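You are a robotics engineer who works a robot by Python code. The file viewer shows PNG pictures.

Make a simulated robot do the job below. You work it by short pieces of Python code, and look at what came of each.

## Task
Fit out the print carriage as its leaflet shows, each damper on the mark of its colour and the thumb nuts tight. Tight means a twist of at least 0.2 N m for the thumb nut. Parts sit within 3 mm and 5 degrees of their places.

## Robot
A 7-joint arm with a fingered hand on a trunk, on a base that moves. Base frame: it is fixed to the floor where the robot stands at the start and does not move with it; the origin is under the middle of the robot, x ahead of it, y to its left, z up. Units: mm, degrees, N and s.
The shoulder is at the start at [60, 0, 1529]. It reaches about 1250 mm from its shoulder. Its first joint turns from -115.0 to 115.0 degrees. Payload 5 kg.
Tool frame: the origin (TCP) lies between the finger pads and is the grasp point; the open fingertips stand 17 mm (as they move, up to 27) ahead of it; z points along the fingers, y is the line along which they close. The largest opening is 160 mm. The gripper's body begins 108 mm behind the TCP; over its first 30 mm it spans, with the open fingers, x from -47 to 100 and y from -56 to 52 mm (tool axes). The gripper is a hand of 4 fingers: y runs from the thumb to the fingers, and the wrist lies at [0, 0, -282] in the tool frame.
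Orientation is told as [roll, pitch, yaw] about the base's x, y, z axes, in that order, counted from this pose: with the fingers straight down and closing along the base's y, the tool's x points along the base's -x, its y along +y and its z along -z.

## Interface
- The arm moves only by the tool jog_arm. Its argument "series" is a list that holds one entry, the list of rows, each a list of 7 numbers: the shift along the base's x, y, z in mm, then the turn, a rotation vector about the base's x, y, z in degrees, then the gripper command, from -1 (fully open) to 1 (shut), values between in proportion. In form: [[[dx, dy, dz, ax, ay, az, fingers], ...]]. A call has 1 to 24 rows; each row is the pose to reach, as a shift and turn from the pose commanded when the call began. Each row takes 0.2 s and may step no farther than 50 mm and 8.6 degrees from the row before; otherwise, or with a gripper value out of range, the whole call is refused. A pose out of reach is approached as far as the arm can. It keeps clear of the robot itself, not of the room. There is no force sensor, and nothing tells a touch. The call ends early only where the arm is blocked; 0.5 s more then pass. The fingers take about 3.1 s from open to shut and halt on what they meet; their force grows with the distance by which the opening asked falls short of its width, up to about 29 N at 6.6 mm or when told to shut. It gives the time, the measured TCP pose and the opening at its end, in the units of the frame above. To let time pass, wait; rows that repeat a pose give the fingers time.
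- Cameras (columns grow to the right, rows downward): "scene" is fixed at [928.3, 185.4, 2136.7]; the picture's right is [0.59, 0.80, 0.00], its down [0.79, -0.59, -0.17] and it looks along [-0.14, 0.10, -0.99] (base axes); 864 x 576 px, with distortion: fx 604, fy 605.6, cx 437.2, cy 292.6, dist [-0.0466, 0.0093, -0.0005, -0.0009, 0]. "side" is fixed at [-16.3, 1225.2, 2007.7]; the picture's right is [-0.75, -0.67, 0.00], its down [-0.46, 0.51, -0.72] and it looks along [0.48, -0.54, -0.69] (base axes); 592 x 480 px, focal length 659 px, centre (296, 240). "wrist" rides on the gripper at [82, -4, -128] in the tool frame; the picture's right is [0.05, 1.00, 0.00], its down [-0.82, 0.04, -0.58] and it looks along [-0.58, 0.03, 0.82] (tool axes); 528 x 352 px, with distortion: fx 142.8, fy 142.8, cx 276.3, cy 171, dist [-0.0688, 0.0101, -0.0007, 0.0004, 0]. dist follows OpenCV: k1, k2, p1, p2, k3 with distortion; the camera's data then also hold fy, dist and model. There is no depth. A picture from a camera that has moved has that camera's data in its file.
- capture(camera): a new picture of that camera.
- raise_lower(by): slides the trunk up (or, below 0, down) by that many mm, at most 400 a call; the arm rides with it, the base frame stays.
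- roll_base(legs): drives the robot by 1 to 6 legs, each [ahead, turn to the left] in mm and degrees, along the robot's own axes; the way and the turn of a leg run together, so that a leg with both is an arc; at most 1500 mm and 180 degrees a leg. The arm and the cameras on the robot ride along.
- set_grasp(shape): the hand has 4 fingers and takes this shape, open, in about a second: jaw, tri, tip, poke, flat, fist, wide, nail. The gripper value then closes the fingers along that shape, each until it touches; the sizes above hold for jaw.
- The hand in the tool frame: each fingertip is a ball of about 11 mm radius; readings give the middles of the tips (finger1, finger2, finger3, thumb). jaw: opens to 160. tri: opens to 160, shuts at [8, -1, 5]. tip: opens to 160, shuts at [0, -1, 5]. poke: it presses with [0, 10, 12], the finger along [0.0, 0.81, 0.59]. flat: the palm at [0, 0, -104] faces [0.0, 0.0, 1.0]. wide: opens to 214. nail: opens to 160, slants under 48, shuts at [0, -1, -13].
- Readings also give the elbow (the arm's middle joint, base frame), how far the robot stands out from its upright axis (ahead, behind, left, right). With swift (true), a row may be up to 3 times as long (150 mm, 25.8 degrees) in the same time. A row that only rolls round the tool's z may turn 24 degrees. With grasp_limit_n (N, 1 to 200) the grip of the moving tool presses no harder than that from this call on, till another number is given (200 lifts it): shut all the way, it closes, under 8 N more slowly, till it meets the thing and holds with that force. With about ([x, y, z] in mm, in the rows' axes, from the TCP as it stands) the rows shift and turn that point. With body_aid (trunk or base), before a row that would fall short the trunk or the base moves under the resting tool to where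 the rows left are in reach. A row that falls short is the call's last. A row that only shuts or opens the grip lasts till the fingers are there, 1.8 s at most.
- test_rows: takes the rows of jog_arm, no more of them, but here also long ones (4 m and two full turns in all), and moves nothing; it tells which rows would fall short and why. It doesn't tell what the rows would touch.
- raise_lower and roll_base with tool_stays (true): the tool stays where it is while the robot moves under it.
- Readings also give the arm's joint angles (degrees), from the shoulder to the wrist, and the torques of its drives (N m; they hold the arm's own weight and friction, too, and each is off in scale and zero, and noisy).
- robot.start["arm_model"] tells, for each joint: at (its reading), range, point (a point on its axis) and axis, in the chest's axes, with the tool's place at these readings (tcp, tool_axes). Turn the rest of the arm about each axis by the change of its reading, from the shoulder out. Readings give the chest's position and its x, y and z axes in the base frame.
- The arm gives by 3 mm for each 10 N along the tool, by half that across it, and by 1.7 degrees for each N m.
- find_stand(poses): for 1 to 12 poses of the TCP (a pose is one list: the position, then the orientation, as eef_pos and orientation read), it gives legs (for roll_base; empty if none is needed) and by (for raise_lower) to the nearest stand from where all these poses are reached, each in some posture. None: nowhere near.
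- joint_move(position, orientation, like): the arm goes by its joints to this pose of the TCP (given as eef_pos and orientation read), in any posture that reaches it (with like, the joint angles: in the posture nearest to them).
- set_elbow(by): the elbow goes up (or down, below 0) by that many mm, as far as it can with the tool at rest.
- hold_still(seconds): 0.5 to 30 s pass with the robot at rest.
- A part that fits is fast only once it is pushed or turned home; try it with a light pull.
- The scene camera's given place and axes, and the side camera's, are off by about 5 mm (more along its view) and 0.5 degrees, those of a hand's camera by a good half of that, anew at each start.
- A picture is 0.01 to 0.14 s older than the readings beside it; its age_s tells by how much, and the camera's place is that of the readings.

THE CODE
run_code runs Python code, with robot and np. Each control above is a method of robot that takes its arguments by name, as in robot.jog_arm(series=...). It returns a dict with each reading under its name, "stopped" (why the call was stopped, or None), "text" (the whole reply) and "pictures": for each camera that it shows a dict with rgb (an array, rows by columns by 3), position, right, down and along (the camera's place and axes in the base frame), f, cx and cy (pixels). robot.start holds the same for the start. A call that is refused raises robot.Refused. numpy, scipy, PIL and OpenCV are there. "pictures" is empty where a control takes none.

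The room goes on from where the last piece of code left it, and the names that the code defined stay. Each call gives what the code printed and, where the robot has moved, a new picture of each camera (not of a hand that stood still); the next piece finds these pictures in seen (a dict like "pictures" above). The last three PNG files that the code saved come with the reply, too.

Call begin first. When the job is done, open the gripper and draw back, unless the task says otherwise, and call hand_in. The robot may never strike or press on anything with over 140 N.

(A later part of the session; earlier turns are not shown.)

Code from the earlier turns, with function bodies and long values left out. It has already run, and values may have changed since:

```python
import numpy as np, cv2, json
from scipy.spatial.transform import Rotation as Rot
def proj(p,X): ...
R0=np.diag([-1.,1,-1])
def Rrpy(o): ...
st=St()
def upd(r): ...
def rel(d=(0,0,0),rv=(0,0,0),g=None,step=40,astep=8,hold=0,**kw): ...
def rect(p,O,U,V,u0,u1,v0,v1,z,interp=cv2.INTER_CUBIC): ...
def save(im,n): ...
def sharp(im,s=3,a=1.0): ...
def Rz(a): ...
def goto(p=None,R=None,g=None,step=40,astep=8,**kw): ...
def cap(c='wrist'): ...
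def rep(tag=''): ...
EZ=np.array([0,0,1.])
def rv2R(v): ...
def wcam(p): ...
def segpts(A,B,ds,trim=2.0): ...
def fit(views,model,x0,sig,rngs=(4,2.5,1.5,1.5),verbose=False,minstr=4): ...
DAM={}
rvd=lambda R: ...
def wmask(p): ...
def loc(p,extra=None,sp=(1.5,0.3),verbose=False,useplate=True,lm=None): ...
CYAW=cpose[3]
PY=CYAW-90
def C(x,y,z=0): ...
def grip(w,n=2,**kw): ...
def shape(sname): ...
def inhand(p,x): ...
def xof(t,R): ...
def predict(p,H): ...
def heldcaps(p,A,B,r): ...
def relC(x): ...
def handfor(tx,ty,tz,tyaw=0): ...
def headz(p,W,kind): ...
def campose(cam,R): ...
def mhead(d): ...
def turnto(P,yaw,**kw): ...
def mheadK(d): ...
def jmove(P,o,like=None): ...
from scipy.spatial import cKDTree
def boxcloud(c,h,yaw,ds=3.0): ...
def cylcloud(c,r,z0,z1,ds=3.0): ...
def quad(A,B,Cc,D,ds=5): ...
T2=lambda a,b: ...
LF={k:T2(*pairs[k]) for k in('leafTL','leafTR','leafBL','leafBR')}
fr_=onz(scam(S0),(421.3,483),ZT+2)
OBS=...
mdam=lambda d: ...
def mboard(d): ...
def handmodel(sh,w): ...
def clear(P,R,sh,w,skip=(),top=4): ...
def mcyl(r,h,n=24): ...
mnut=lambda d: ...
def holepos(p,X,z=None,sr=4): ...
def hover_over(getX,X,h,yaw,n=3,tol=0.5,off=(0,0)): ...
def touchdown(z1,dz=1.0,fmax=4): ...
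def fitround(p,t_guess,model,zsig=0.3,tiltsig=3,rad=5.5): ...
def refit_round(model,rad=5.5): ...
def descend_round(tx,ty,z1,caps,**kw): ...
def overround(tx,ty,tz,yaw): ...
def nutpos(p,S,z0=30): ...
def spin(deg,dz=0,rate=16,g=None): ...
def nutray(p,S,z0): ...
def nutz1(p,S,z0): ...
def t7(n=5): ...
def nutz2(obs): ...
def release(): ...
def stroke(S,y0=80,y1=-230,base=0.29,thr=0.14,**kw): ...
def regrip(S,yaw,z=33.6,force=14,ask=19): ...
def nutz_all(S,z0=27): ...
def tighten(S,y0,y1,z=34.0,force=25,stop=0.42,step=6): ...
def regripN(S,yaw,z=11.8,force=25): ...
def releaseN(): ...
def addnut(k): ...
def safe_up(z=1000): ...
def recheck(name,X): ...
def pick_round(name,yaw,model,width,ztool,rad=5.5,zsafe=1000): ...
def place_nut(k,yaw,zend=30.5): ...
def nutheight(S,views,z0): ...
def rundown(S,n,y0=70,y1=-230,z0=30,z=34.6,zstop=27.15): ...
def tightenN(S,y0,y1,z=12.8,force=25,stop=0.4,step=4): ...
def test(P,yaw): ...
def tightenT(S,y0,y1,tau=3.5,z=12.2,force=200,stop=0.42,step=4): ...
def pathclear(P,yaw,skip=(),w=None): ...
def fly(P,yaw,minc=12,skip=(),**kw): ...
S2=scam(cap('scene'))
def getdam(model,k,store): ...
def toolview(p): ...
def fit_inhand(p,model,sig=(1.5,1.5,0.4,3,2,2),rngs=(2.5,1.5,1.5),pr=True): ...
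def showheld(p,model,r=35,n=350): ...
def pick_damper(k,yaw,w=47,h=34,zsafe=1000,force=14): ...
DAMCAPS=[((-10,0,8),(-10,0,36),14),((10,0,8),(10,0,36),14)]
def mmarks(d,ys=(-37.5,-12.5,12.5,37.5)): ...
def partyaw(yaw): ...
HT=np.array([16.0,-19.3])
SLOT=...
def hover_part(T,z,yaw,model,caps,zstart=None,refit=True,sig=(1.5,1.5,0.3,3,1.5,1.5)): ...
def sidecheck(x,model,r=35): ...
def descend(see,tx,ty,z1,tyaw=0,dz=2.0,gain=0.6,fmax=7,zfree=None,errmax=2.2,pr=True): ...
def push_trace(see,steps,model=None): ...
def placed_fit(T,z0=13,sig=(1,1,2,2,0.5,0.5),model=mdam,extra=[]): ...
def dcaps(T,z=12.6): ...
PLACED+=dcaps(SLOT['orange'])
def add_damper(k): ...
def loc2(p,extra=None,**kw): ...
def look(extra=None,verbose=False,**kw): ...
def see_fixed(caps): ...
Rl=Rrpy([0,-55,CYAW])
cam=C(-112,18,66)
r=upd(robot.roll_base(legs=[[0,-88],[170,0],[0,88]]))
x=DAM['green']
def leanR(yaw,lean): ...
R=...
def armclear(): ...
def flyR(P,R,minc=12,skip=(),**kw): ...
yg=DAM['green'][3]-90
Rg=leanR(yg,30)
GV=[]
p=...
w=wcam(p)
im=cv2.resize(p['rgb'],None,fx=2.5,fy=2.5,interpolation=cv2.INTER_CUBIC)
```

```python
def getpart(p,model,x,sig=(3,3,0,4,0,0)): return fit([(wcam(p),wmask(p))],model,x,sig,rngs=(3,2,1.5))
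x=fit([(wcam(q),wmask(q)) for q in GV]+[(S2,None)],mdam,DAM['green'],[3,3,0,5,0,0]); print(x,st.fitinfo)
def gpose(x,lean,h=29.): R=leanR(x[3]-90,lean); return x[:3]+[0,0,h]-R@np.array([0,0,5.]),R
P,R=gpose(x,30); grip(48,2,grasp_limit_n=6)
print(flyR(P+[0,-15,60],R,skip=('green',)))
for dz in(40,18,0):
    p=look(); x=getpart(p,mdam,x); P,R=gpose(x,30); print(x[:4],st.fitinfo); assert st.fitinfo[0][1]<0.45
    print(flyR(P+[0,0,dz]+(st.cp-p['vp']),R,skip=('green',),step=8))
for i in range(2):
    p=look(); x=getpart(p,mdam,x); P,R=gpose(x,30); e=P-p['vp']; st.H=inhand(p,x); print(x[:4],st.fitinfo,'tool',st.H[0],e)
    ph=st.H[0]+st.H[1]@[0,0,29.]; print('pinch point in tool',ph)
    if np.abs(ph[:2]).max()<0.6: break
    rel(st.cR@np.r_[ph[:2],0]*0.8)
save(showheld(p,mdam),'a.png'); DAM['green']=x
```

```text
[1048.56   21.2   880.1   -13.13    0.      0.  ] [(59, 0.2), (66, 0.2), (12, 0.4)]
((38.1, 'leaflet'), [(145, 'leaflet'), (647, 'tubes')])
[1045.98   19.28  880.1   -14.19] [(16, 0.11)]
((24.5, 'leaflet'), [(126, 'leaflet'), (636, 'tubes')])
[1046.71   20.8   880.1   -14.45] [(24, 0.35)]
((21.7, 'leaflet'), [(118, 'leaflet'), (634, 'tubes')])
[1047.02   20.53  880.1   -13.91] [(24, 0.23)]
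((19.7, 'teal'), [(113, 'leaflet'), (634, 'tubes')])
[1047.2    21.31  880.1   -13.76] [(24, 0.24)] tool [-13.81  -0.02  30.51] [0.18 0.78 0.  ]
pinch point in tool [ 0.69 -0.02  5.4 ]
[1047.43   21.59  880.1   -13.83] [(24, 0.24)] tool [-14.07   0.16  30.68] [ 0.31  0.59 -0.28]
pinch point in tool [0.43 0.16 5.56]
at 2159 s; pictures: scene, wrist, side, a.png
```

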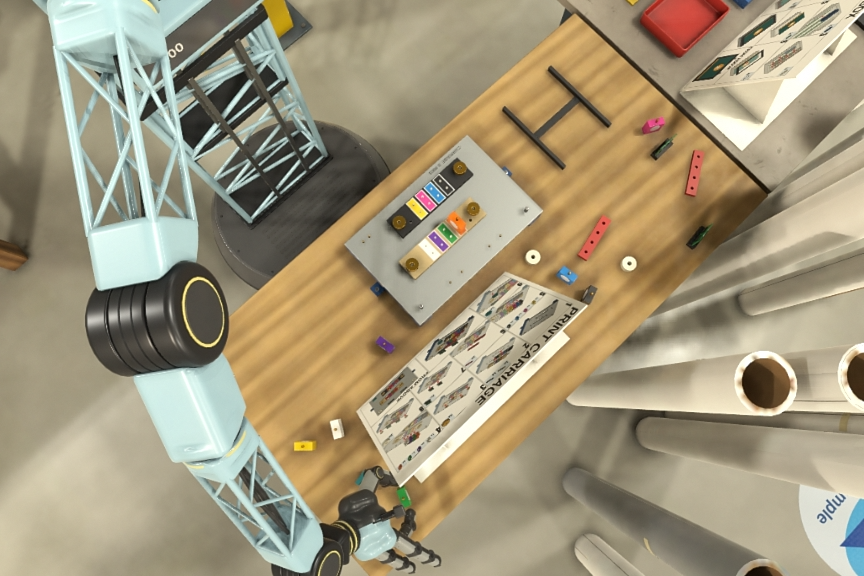

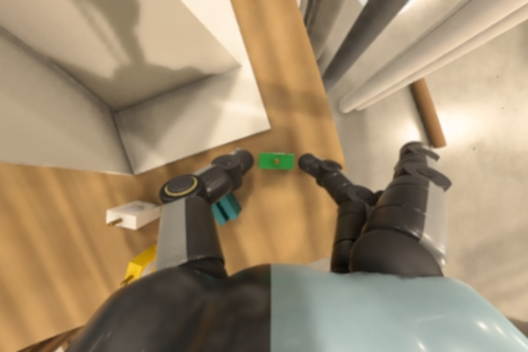

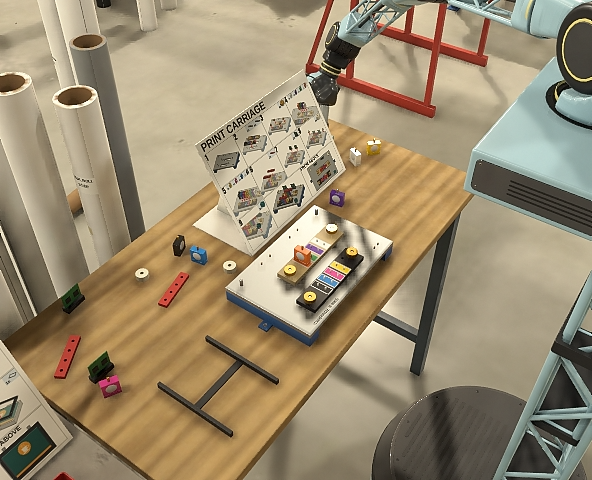

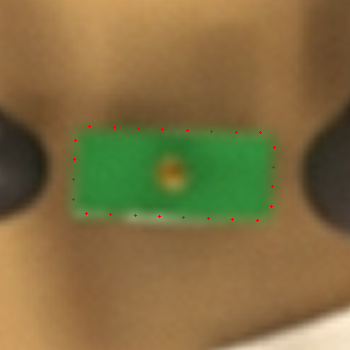

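```python
st.lean=30
def toolview(p):
    q=dict(p); q['vp']=np.zeros(3); q['vR']=leanR(0,st.lean); return q
def Hstr(H):
    R=leanR(0,st.lean); return xof(R@H[0],R@H[1])
def partyaw(yaw): 
    x=xof(np.zeros(3),leanR(yaw,st.lean)@st.H[1]); return round((x[3]-CYAW)/180)*180
print(Hstr(st.H)); ims=[showheld(p,mdam)]
grip(0,3,grasp_limit_n=6); grip(0,1,grasp_limit_n=14); p=look(); st.H=fit_inhand(p,mdam,(1.5,1.5,0.2,3,0.3,0.3)); ims.append(showheld(p,mdam))
rel((0,0,24),step=8); OBS.pop('green'); print(flyR(st.cp+[0,-30,60],st.cR,step=20)); p=look(); st.H=fit_inhand(p,mdam,(1.5,1.5,0.2,3,0.5,0.5)); ims.append(showheld(p,mdam))
print(flyR((1000,-110,1030),st.cR)); print(flyR((760,-80,1050),st.cR)); print(flyR(C(-10,-20,125),leanR(PY,30))); upd(robot.set_elbow(by=300))
x,ty=hover_part(SLOT['green'],58,PY,mdam,DAMCAPS,zstart=85,sig=(1.5,1.5,0.2,3,0.4,0.4)); x2=sidecheck(x,mdam); save(np.hstack(ims),'b.png')
```

```text
[ -3.15   0.16 -33.61  90.09   0.    -0.  ]
in hand [ -2.56   0.15 -33.61  89.74   0.02   0.  ] [(15, 0.44)] sd [0.32 1.5  0.2  1.22 0.3  0.3 ] w 32.4
((28.1, 'leaflet'), [(169, 'leaflet'), (663, 'tubes')])
in hand [ -2.8    0.15 -33.62  89.67   0.    -0.  ] [(14, 0.32)] sd [0.39 1.5  0.2  1.18 0.49 0.5 ] w 32.4
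((61.1, 'leaflet'), [(274, 'leaflet'), (766, 'tubes')])
((93.5, 'yellow'), [(360, 'leaflet'), (841, 'tubes')])
((56.8, 'd_orange'), [(281, 'leaflet'), (537, 'tubes')])
in hand [ -3.3    0.15 -33.63  90.26  -0.02   0.  ] [(15, 0.32)] sd [0.34 1.5  0.2  1.11 0.39 0.4 ] w 31.1
loc [ 0.76  0.12 -0.09 -0.13  0.04 -0.35] sd [0.17 0.17 0.11] edges 111 0.12 pts 9 0.04 | read [ 0.31 -0.27 -0.67]
hover [16.15 -7.11 58.4  -0.35 -0.12  0.06]
multi [16.29 -8.26 57.79  0.18 -1.38  0.88] [(15, 0.61), (52, 0.14), (4, 0.98)]
at 2178 s; pictures: scene, wrist, side, a.png, b.png
```

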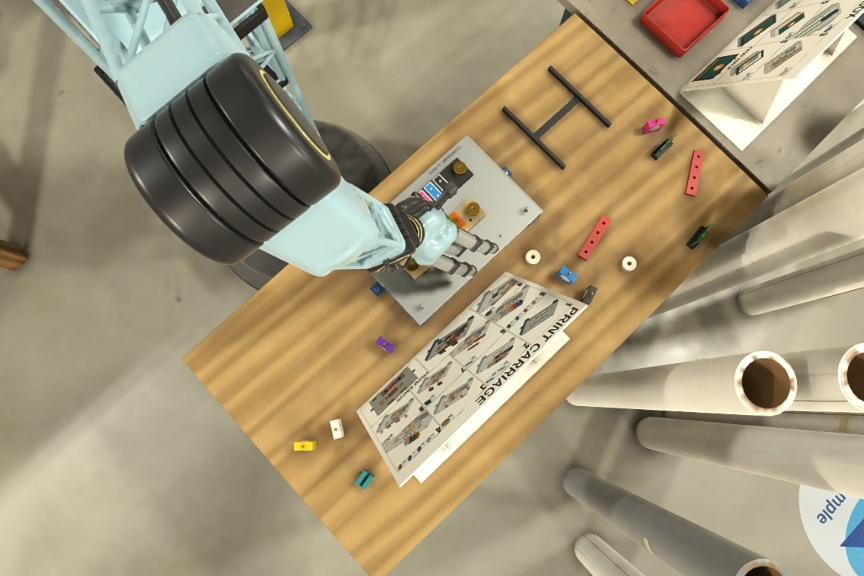

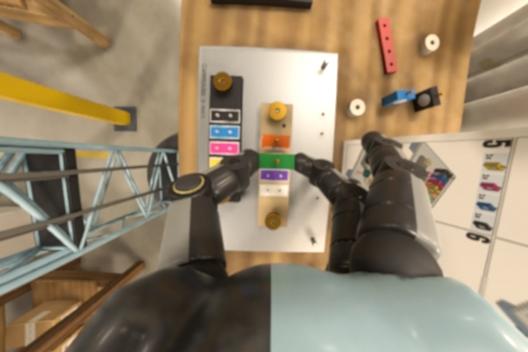

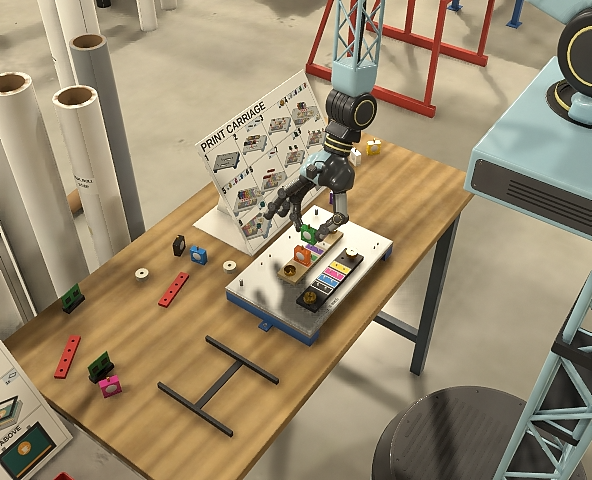

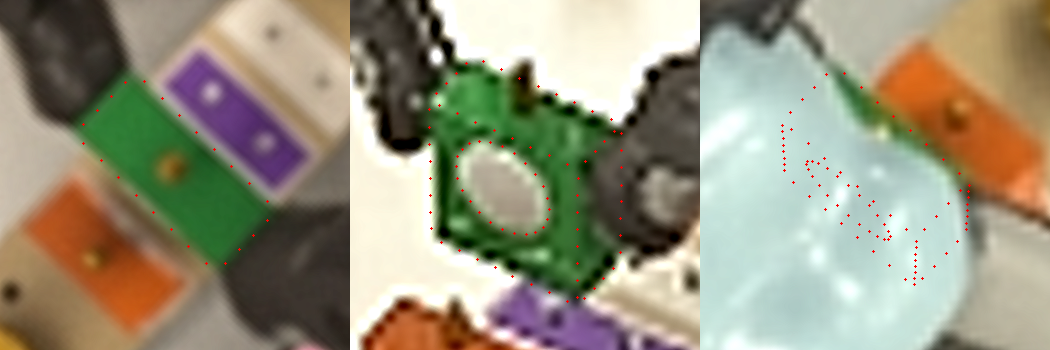

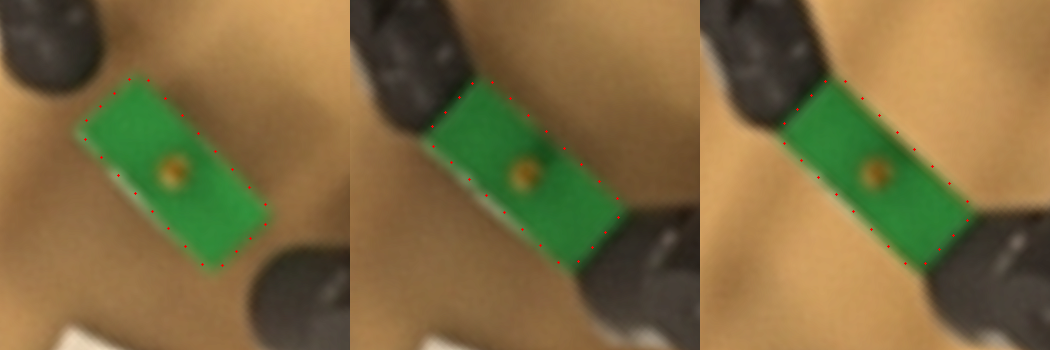

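```python
st.H=inhand(st.p,x2); print(Hstr(st.H)); see=see_fixed(DAMCAPS); T=SLOT['green']
goto(*handfor(*T,62,ty)); descend(see,*T,52,tyaw=ty,dz=2.5,pr=False); x=see(); print(relC(x)); x2=sidecheck(x,mdam); H2=inhand(st.p,x2); print(Hstr(H2))
def meanH(A,B): return ((A[0]+B[0])/2,A[1]@rv2R(rvd(A[1].T@B[1])/2))
st.H=meanH(st.H,H2)
def seat(k,T,ty,caps,ztop=19.5,z1=11.5,zfast=30):
    see=see_fixed(caps); x=see()
    if relC(x)[2]>zfast+3: rel((0,0,zfast+3-relC(x)[2]),step=8)
    descend(see,*T,ztop+3,tyaw=ty,dz=2.5,pr=False)
    descend(see,*T,z1,tyaw=ty,dz=1.0,zfree=ztop,fmax=8,errmax=2.2); c=relC(predict(st.p,st.H)); print('stop at',c); return c[2]
z=seat('green',T,ty,DAMCAPS)
```

```text
[ -2.16   0.3  -34.25  90.79  -1.28   0.82]
[16.84 -7.15 51.44  0.17  0.05  0.24]
multi [16.72 -7.11 51.63 -0.35 -0.1   0.17] [(15, 0.11), (59, 0.13), (6, 0.69)]
[ -2.2    0.19 -34.06  90.27  -1.44   0.73]
(-0.7 0.4 z20.5 F0 e0.0) (-0.4 0.3 z19.5 F2 e-0.0) (-0.5 0.2 z19.7 F2 e1.1) (0.2 -0.4 z18.4 F0 e0.8) (-0.2 0.2 z17.0 F0 e0.4) (-0.1 0.4 z15.9 F1 e0.4) (-0.4 0.7 z14.9 F2 e0.3) (-0.4 0.5 z13.9 F2 e0.3) (-0.2 0.5 z13.7 F2 e1.1) (-0.4 0.5 z12.7 F2 e1.1) (0.0 0.0 z12.4 F7 e1.9) (0.2 -0.1 z12.1 F9 e2.4) contact
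stop at [16.23 -6.85 12.09 -0.09  0.12  0.17]
at 2190 s; pictures: scene, wrist, side, a.png
```

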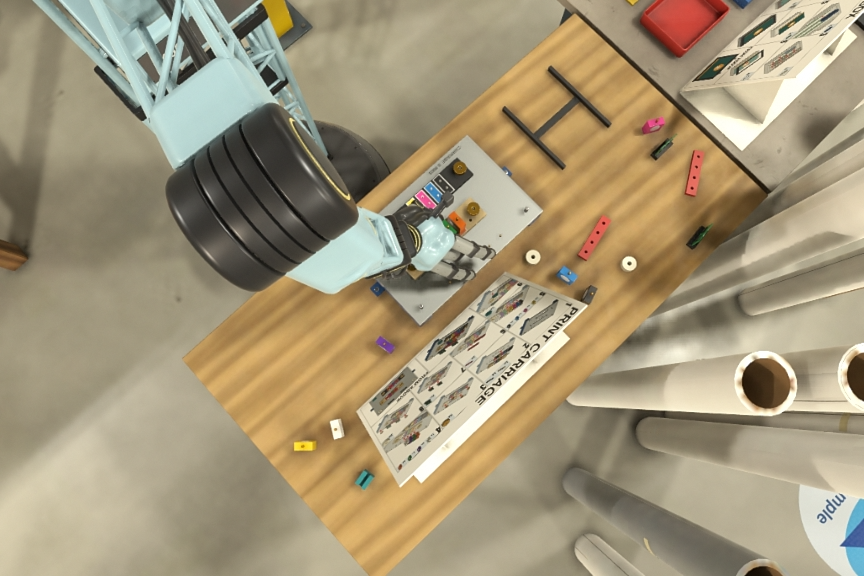

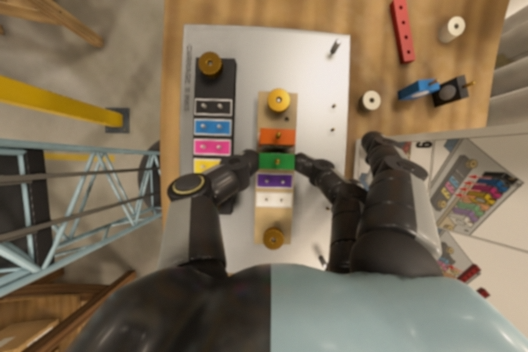

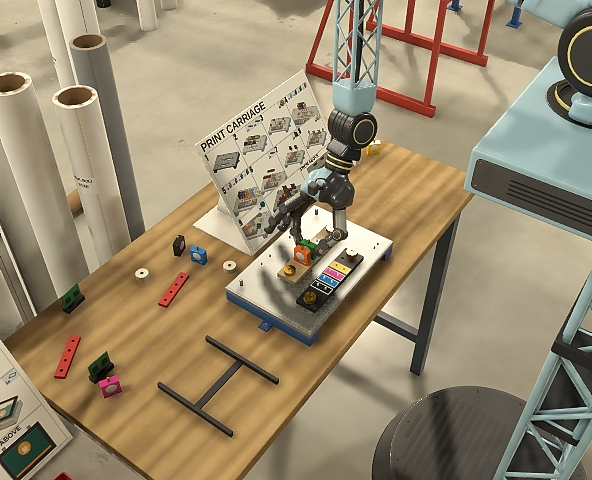

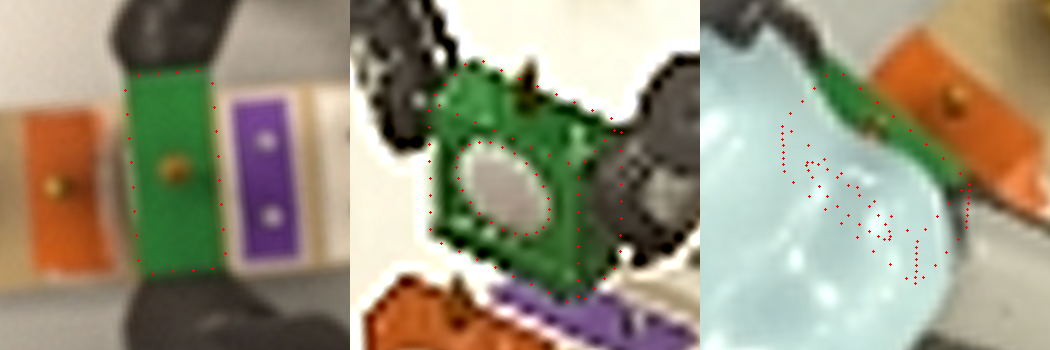

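```python
def finish_damper(k,open_=46):
    grip(0,1,grasp_limit_n=26); rel((0,0,-2.5),step=1.3); rel((0,0,3.8),step=1.3); grip(open_,2,grasp_limit_n=12); rel((0,0,55),step=10)
    PLACED.extend(dcaps(SLOT[k])); add_damper(k)
finish_damper('green'); st.lean=0; goto(None,PY); st.yaw=PY
fly((720,200,1020),-170); fly((770,160,1020),-253)
pick_damper('purple',-253,zsafe=1020)
```

```text
clear [(18.0, 'leaflet'), (57.1, 'plate'), (86.1, 'studPR')]
seen [ 0.07 -0.76  0.    0.47] [(68, 0.17)]
hover [786.52 164.13 880.1 ] left [ 0.11 -0.16 -0.26] sd [0.36 1.23 0.95]
hover [786.85 164.97 880.1 ] left [ 0.37 -0.12  0.18] sd [0.38 1.26 0.9 ]
before [ -0.13  -0.32 -33.82 -90.18   0.15  -0.01]
in hand [ -0.07  -0.95 -33.82 -89.76   0.03   0.01] [(52, 0.11)] sd [0.27 0.29 0.2  1.03 0.42 0.47] w 32.7
in hand [  0.19  -1.   -33.85 -90.16   0.23   0.09] [(53, 0.13)] sd [0.34 0.4  0.38 1.   0.64 0.99] w 32.7
[[30.0, 95.3, 3.6], [0.6, 24.5, 6.3], [-29.7, 94.5, 4.1], [0.3, -28.8, 4.4]]
at 2214 s; pictures: scene, wrist, side, a.png
```

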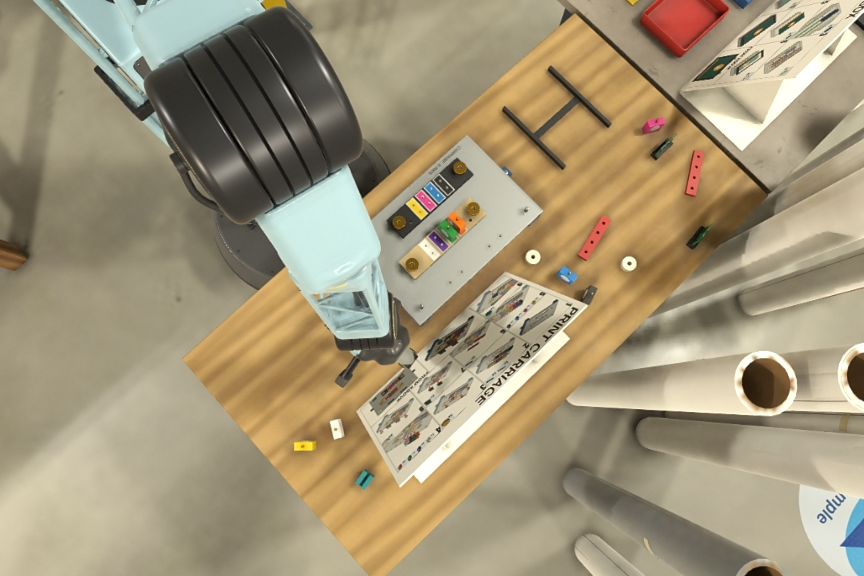

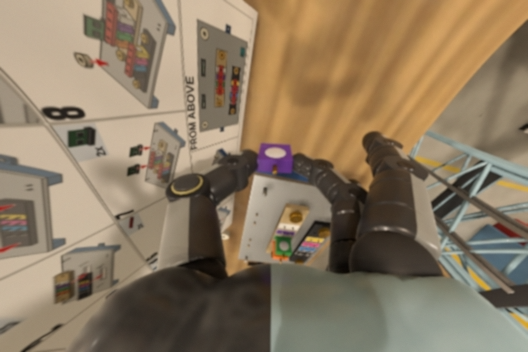

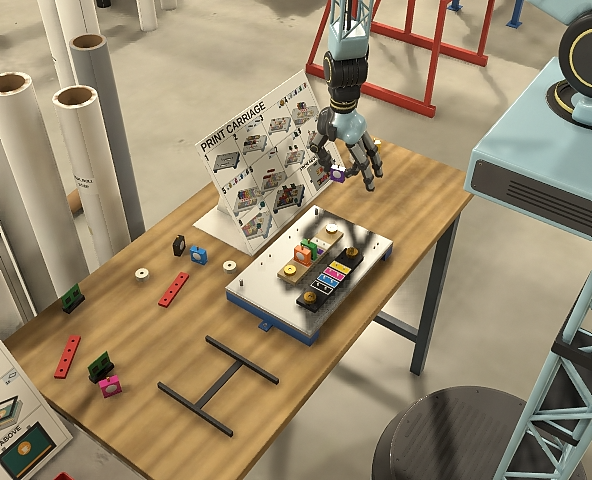

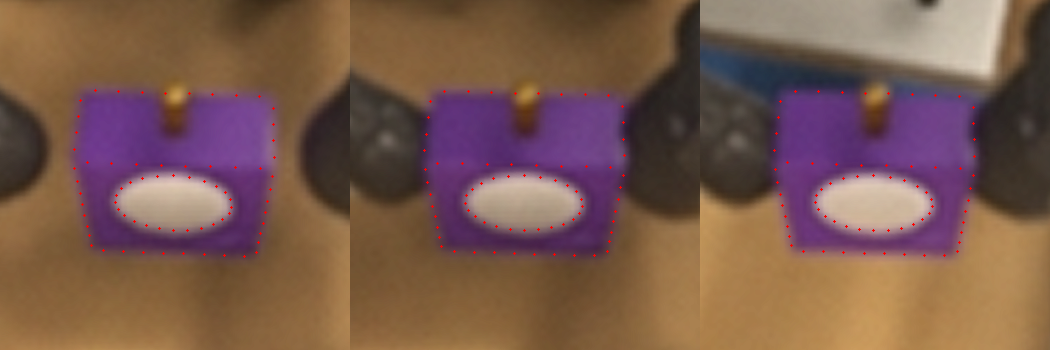

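```python
def place_damper(k,yaw):
    T=SLOT[k]; safe_up(1035); fly(C(T[0],T[1],125),yaw); upd(robot.set_elbow(by=300)); H0=st.H
    x,ty=hover_part(T,62,yaw,mdam,DAMCAPS,zstart=80,refit=False); x2=sidecheck(x,mdam); H2=inhand(st.p,x2); print('H lift',Hstr(H0),'H multi',Hstr(H2))
    assert np.abs(H2[0]-H0[0]).max()<2.0
    st.H=meanH(H0,H2); z=seat(k,T,ty,DAMCAPS); st.ty=ty
    return z
z=place_damper('purple',PY)
if z<14.5: finish_damper('purple')
```

```text
loc [-0.91 -0.26  1.17 -0.37  0.29 -0.15] sd [0.24 0.21 0.12] edges 77 0.08 pts 4 0.04 | read [-0.88 -0.32  0.7 ]
hover [ 15.3  -31.93  61.9  179.95   0.34  -0.33]
multi [ 15.91 -32.36  60.59 179.95   0.65  -1.16] [(56, 0.2), (52, 0.21), (0, 0)]
H lift [  0.19  -1.   -33.85 -90.16   0.23   0.09] H multi [  0.62  -0.38 -35.15 -90.17   0.55  -0.74]
(0.3 -1.0 z21.4 F0 e0.0) (-0.5 -0.3 z19.9 F-2 e-0.4) (-0.4 -0.3 z20.0 F0 e0.6) (0.3 0.6 z18.2 F-2 e-0.1) (0.4 1.2 z17.5 F-2 e0.1) (0.3 1.3 z16.3 F-1 e-0.0) (0.5 0.8 z15.5 F-2 e0.1) (0.3 0.8 z14.5 F-3 e0.1) (0.3 0.7 z14.1 F-0 e0.8) (-0.1 0.5 z13.7 F1 e1.3) (-0.3 0.3 z13.5 F5 e2.2) (-0.2 0.4 z13.2 F6 e2.9) contact
stop at [  15.8   -31.42   13.21 -179.99    0.11   -0.38]
at 2239 s; pictures: scene, wrist, side, a.png
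```

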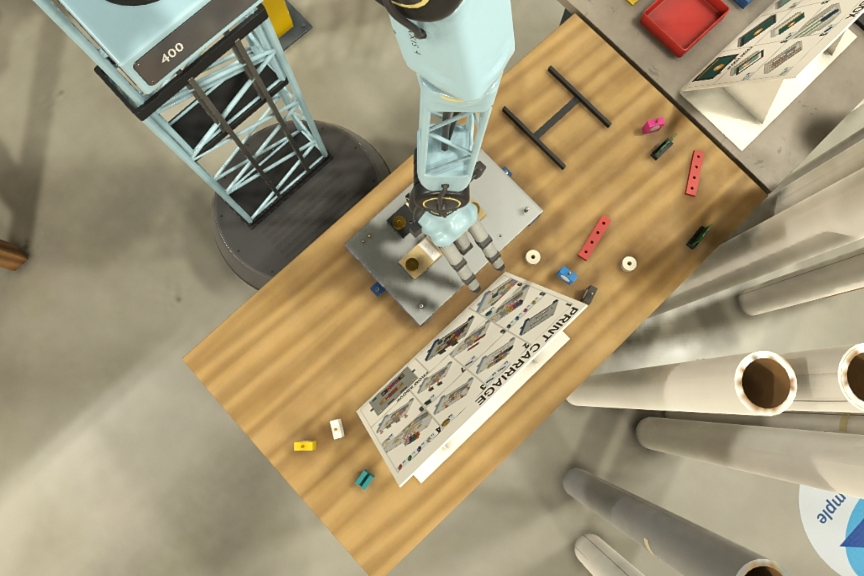

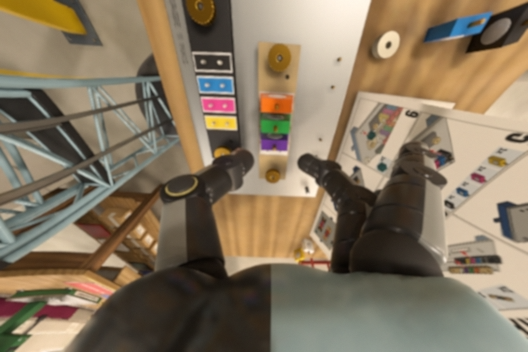

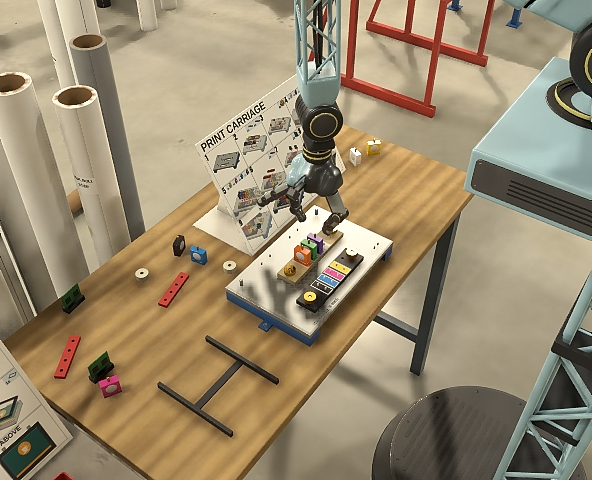

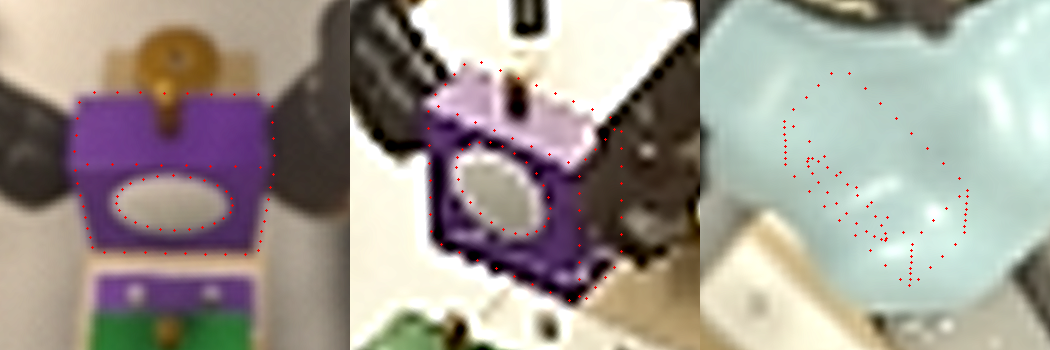

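```python
def place_damper(k,yaw):
    T=SLOT[k]; safe_up(1035); fly(C(T[0],T[1],125),yaw); upd(robot.set_elbow(by=300)); H0=st.H
    x,ty=hover_part(T,62,yaw,mdam,DAMCAPS,zstart=80,refit=False); x2=sidecheck(x,mdam); H2=inhand(st.p,x2); print('H lift',Hstr(H0),'H multi',Hstr(H2))
    assert np.abs(H2[0]-H0[0]).max()<2.2
    st.H=meanH(meanH(H0,H2),H2); z=seat(k,T,ty,DAMCAPS); st.ty=ty
    return z
fly((700,150,1050),-20); fly((760,20,1030),69)
pick_damper('white',69,zsafe=1020); rep()
```

```text
clear [(38.7, 'teal'), (40.5, 'yellow'), (41.5, 'leaflet')]
seen [-1.86  1.71  0.   -1.35] [(62, 0.26)]
hover [863.45  -8.19 880.1 ] left [ 0.15 -0.05  0.  ] sd [1.5 1.5 1.5]
hover [863.82  -8.6  880.1 ] left [ 0.01 -0.16  0.  ] sd [1.5 1.5 1.5]
before [ -0.14  -0.06 -34.   -89.95   0.     0.  ]
in hand [ -0.01   0.45 -33.96 -90.14  -0.25   0.02] [(49, 0.26)] sd [0.26 0.29 0.2  1.15 0.4  0.48] w 31.2
in hand [ -0.22   0.46 -33.89 -90.19  -0.57   0.12] [(56, 0.19)] sd [0.33 0.42 0.39 1.17 0.64 1.18] w 31.2
[[30.3, 94.1, 5.4], [0.1, 25.7, 6.2], [-30.4, 95.2, 3.8], [-0.2, -26.6, 4.1]]
 t 2257.8 cmd [863.81  -8.45 994.1 ] [-0.    0.   69.24] err [ 0.49  0.35  1.7  -0.04 -0.09 -0.04] w 31.2 q [14.3, 68.0, -16.0, 95.0, -139.1, -22.9, -31.2]
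at 2258 s; pictures: scene, wrist, side, a.png
```

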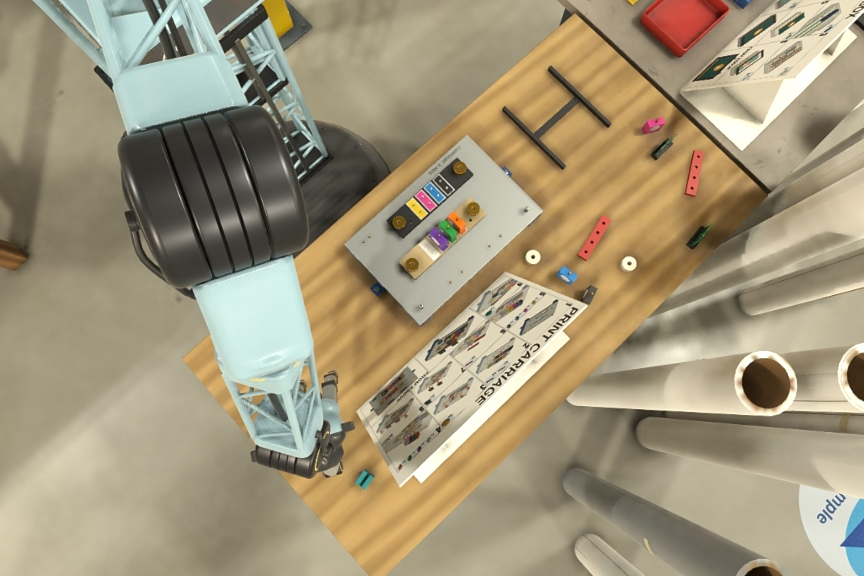

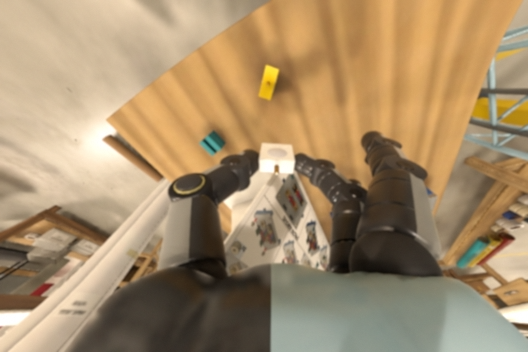

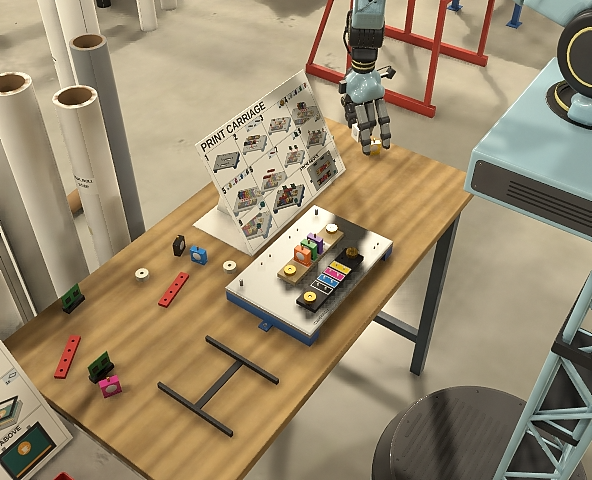

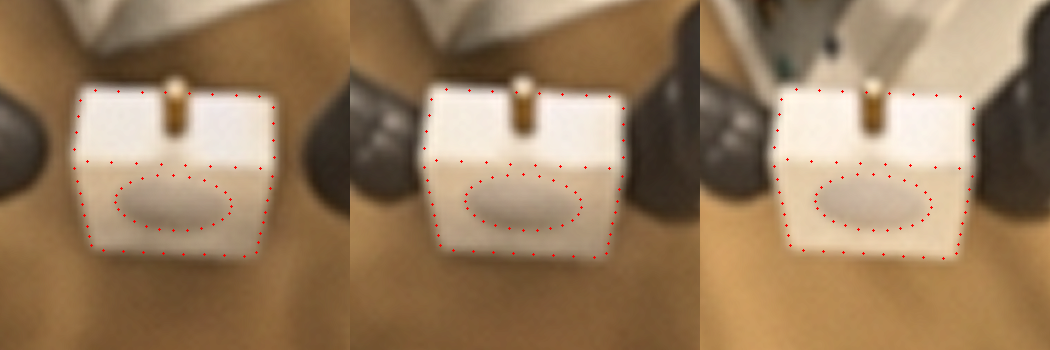

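```python
fly((740,20,1040),69); fly((680,200,1050),-10)
z=place_damper('white',PY)
if z<14.5: finish_damper('white')
```

```text
loc [ 0.16  0.05  1.02 -0.1   0.09 -0.11] sd [0.24 0.22 0.12] edges 66 0.09 pts 5 0.06 | read [ 0.33  0.85 -0.03]
hover [ 16.42 -56.2   61.82 179.98   0.09  -0.1 ]
multi [ 16.36 -56.5   61.42 179.34   0.69  -1.26] [(53, 0.31), (53, 0.28), (0, 0)]
H lift [ -0.22   0.46 -33.89 -90.19  -0.57   0.12] H multi [  0.07   0.4  -34.3  -90.83   0.03  -1.05]
(-0.8 0.3 z21.4 F0 e0.0) (0.3 -0.4 z21.4 F1 e1.0) (-0.4 0.4 z20.0 F-1 e0.6) (0.6 -0.2 z19.8 F1 e1.4) (-0.9 0.1 z18.6 F-1 e1.2) (-0.2 -0.0 z17.4 F-0 e0.9) (0.2 -0.1 z16.5 F-1 e1.0) (0.3 -0.1 z16.6 F-1 e2.2) (0.5 0.1 z14.3 F-1 e0.9) (-0.1 -0.4 z13.4 F0 e1.0) (-0.0 -0.2 z13.1 F1 e1.7) (-0.0 0.1 z13.2 F3 e2.7) contact
stop at [ 16.   -56.75  13.17 179.91   0.59  -1.27]
at 2286 s; pictures: scene, wrist, side, a.png
```

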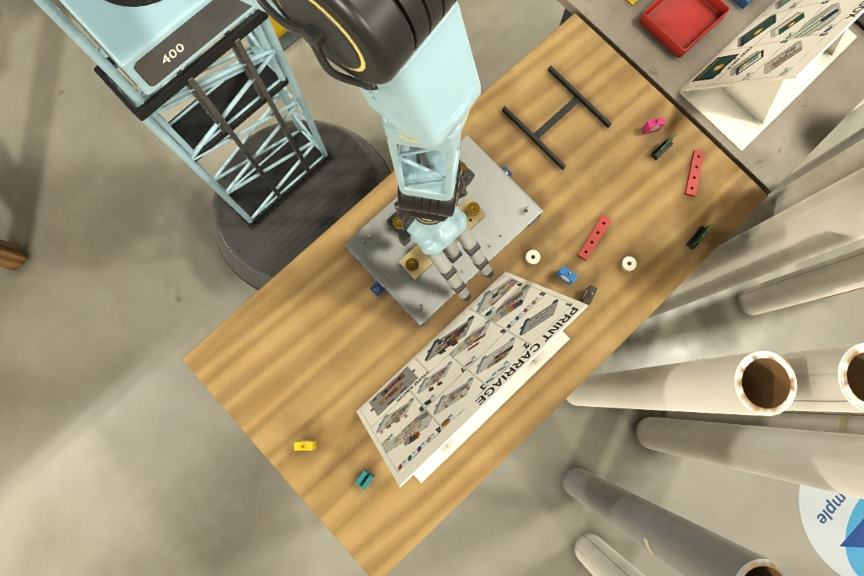

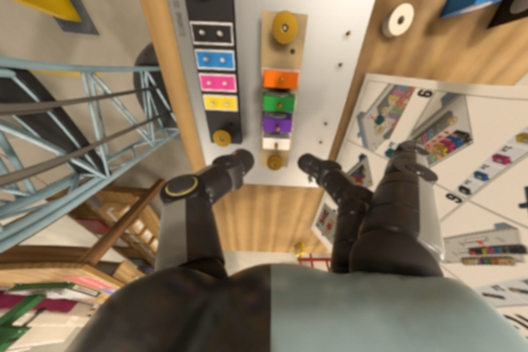

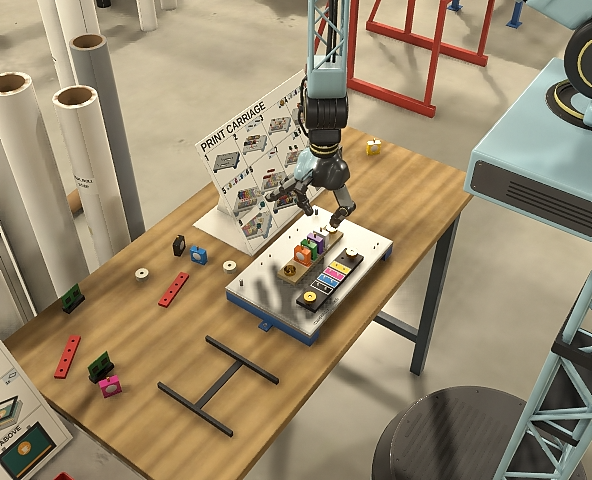

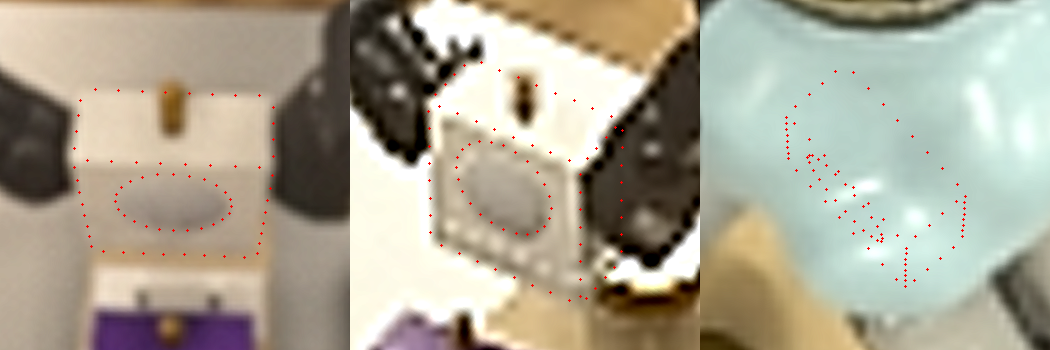

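```python
KY=PY-180
for k in('yellow','pink','blue','black'): print(k,clear(C(*SLOT[k],46.6),KY,'tip',32,('headK','pinsK'),2),clear(C(*SLOT[k],46.6),KY,'tip',43,('headK','pinsK'),2))
safe_up(1035); fly((720,100,1040),-180); fly((830,-70,1020),-216)
pick_damper('yellow',-216,zsafe=1020)
```

```text
yellow [(10.6, 'd_green'), (11.4, 'd_purple')] [(6.1, 'd_green'), (7.1, 'd_purple')]
pink [(10.6, 'd_orange'), (11.4, 'd_green')] [(6.1, 'd_orange'), (7.1, 'd_green')]
blue [(11.4, 'd_orange'), (25.6, 'd_green')] [(7.1, 'd_orange'), (22.9, 'd_green')]
black [(25.6, 'd_orange'), (28.4, 'headT')] [(22.9, 'd_orange'), (24.8, 'headT')]
clear [(52.8, 'leaflet'), (64.6, 'teal'), (270.6, 'plate')]
seen [-0.16 -0.53  0.    0.56] [(72, 0.16)]
hover [852.13 -78.82 880.1 ] left [-0.05  0.32  0.  ] sd [1.5 1.5 1.5]
hover [852.86 -78.91 880.1 ] left [-0.48  0.39  0.  ] sd [1.5 1.5 1.5]
before [  0.61  -0.04 -34.   -90.    -0.     0.  ]
in hand [  0.77   0.31 -33.96 -90.23  -0.35  -0.09] [(57, 0.14)] sd [0.24 0.27 0.2  1.   0.41 0.47] w 33.0
in hand [  0.44  -0.03 -33.94 -90.16  -1.05  -0.89] [(55, 0.11)] sd [0.32 0.4  0.38 0.99 0.66 1.01] w 33.0
[[29.9, 95.7, 4.1], [0.1, 26.0, 6.1], [-29.7, 94.7, 3.3], [-0.2, -27.7, 3.2]]
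at 2304 s; pictures: scene, wrist, side, a.png
```

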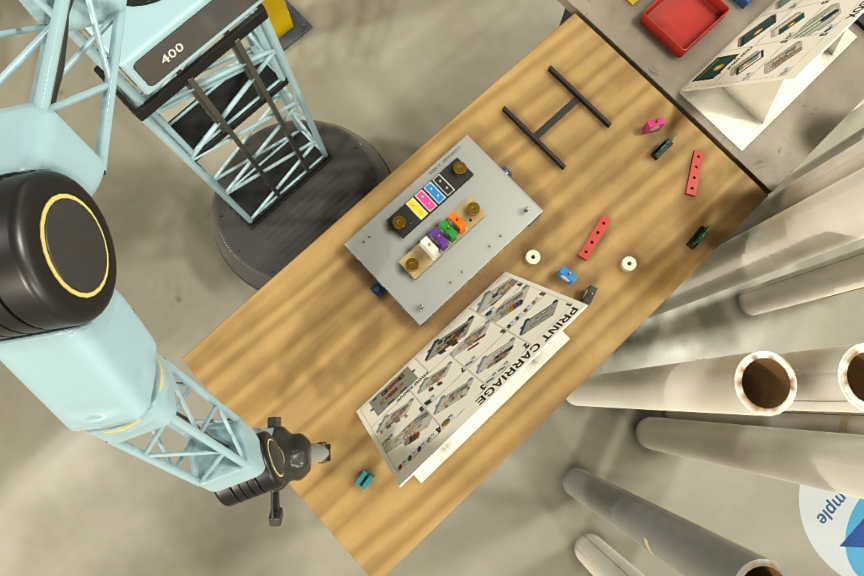

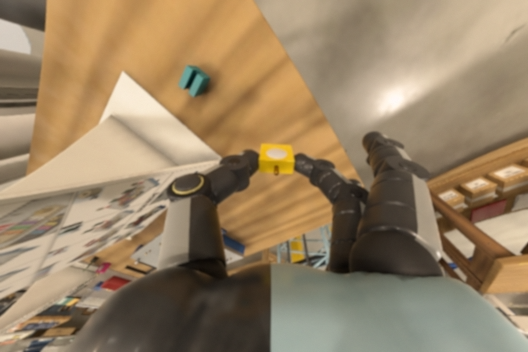

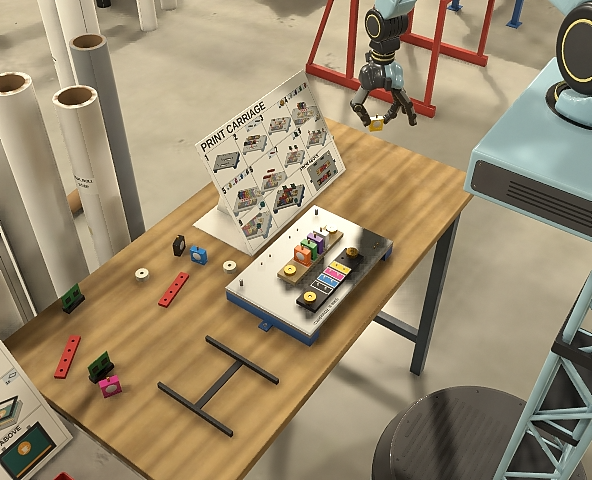

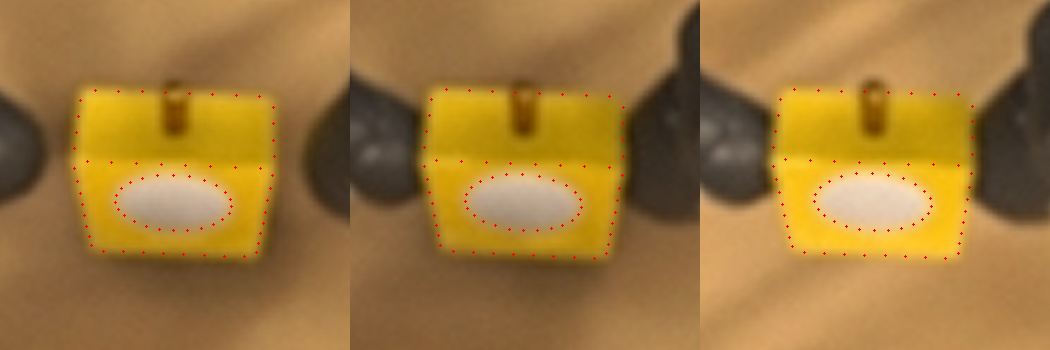

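```python
fly((700,50,1050),-140); fly((620,250,1060),-20); fly((600,380,1060),60)
z=place_damper('yellow',PY+180); rep()
if z<14.5: finish_damper('yellow',43)
```

```text
loc [0.81 0.03 0.42 0.39 0.37 0.18] sd [0.3  0.21 0.28] edges 91 0.09 pts 5 0.05 | read [-0.62 -0.44 -1.19]
hover [-65.17 -16.82  61.96   0.07   0.43   0.32]
multi [-64.95 -17.29  61.89   0.04  -0.27  -0.27] [(57, 0.17), (62, 0.24), (0, 0)]
H lift [  0.44  -0.03 -33.94 -90.16  -1.05  -0.89] H multi [ -0.03  -0.26 -34.   -90.19  -1.75  -1.49]
(-0.6 -0.4 z20.9 F0 e0.0) (0.9 -0.2 z19.6 F1 e-0.3) (0.1 -0.2 z18.7 F1 e-0.3) (0.3 0.2 z17.6 F2 e-0.3) (0.1 -0.1 z17.4 F4 e0.5) (0.0 -0.4 z16.0 F5 e0.1) (-0.2 0.6 z15.4 F4 e0.5) (0.0 0.7 z14.5 F2 e0.6) (-0.1 0.2 z14.3 F4 e1.4) (-0.0 0.2 z13.8 F3 e1.8) (0.3 0.4 z13.7 F10 e2.7) contact
stop at [-64.88 -16.34  13.66   0.12  -0.21  -0.26]
 t 2329.5 cmd [601.8  380.39 963.55] [ 0.89 -1.05 96.38] err [ 1.4   0.31  1.85  0.16 -0.07  0.21] w 33.3 q [-31.7, 67.5, -13.8, 128.4, -44.0, -20.6, -111.4]
at 2335 s; pictures: scene, wrist, side, a.png
```

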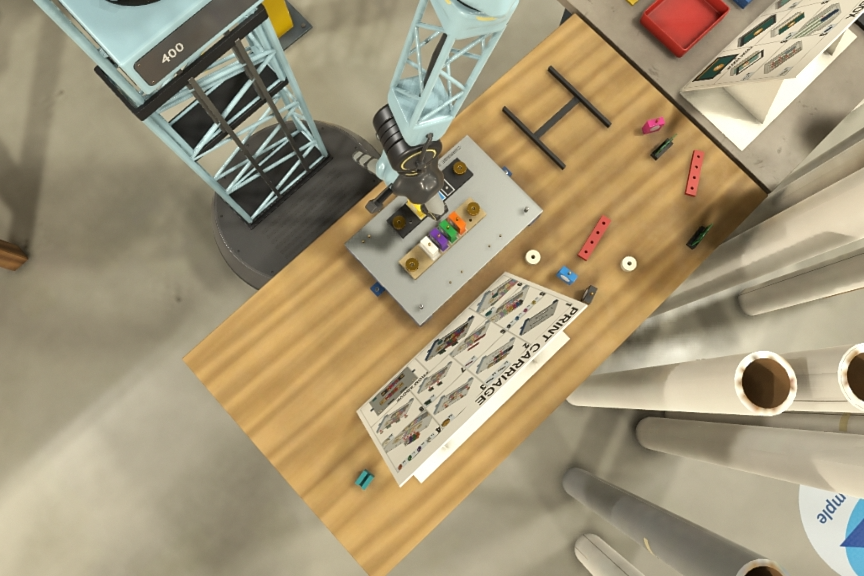

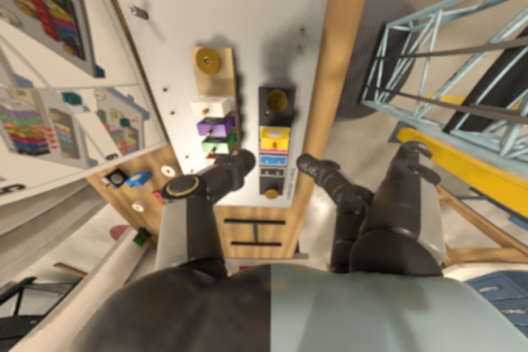

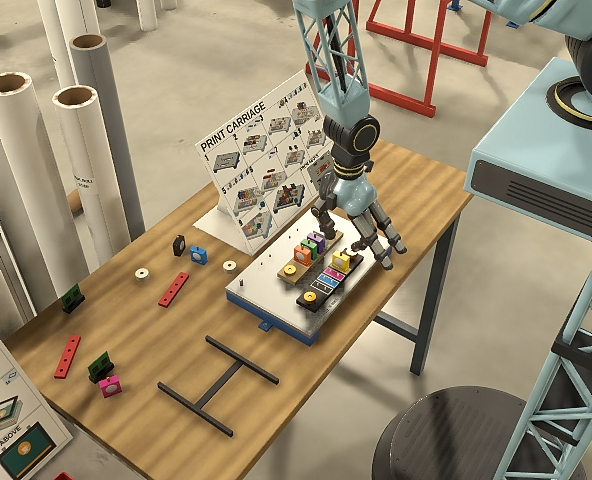

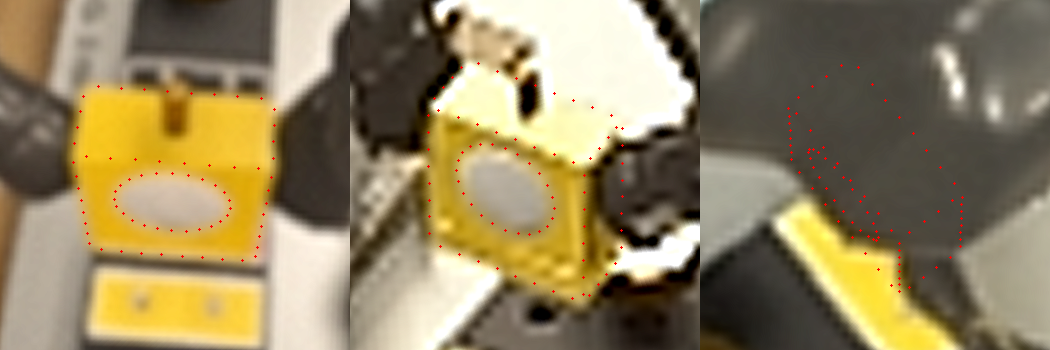

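```python
goto(st.cp+[0,0,60],96.4); turnto((640,300,1280),-10); upd(robot.set_elbow(by=300))
r=upd(robot.roll_base(legs=[[0,88],[172,0],[0,-88]])); print(r['robot x, y, heading'],r['eef_pos'],r['orientation'],r['joint angles'])
jmove((640,500,1250),[0,0,-20],[-8,30,0,128,0,20,-60])
for k in('pink','blue','black'):
    x=DAM[k]
    for yw in(x[3]-90,x[3]+90,x[3]-270):
        if not -290<yw<140: continue
        out=[]
        for lean in(-30,-15,0,15,30):
            R=leanR(yw,lean); P=x[:3]+[0,0,29]-R@np.array([0,0,5.]); out.append((lean,)+clear(P,R,'tip',45,(k,),1)[0])
        print(k,round(yw),out)
```

```text
[163.3, 372.5, 7.0] [627.3, 469.6, 1280.7] [0.1, 0.0, -10.0] [-1.7, 22.1, 4.0, 140.0, -4.5, 18.0, -63.5]
jm t 2349.9 cmd [ 640.  500. 1250.] [  0.   0. -20.] err [-1.7   1.1  -0.2  -0.06  0.13 -0.1 ] w 44.0 q [-8.4, 27.3, 0.8, 137.2, -1.3, 15.6, -52.7]
pink -21 [(-30, -8.0, 'leaflet2'), (-15, -5.3, 'leaflet2'), (0, -0.8, 'leaflet2'), (15, 3.9, 'leaflet2'), (30, 8.8, 'leaflet2')]
pink -201 [(-30, 14.6, 'b1'), (-15, 18.8, 'b1'), (0, 22.2, 'b1'), (15, 22.4, 'b1'), (30, 18.1, 'rack')]
blue -74 [(-30, -10.4, 'black'), (-15, -9.3, 'black'), (0, -8.8, 'black'), (15, -13.6, 'leaflet'), (30, -50.2, 'leaflet')]
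blue 106 [(-30, -50.2, 'leaflet'), (-15, -13.6, 'leaflet'), (0, -8.0, 'leaflet'), (15, -9.6, 'plate'), (30, -10.4, 'plate')]
blue -254 [(-30, -50.2, 'leaflet'), (-15, -13.6, 'leaflet'), (0, -8.0, 'leaflet'), (15, -9.6, 'plate'), (30, -10.4, 'plate')]
black -154 [(-30, -12.4, 'leaflet'), (-15, -7.9, 'leaflet'), (0, 5.9, 'leaflet'), (15, 6.0, 'leaflet'), (30, -10.7, 'leaflet')]
black 26 [(-30, 5.1, 'leaflet'), (-15, 8.6, 'leaflet'), (0, 7.5, 'leaflet'), (15, 14.1, 'leaflet'), (30, 7.1, 'pul2')]
at 2350 s; pictures: scene, wrist, side
```

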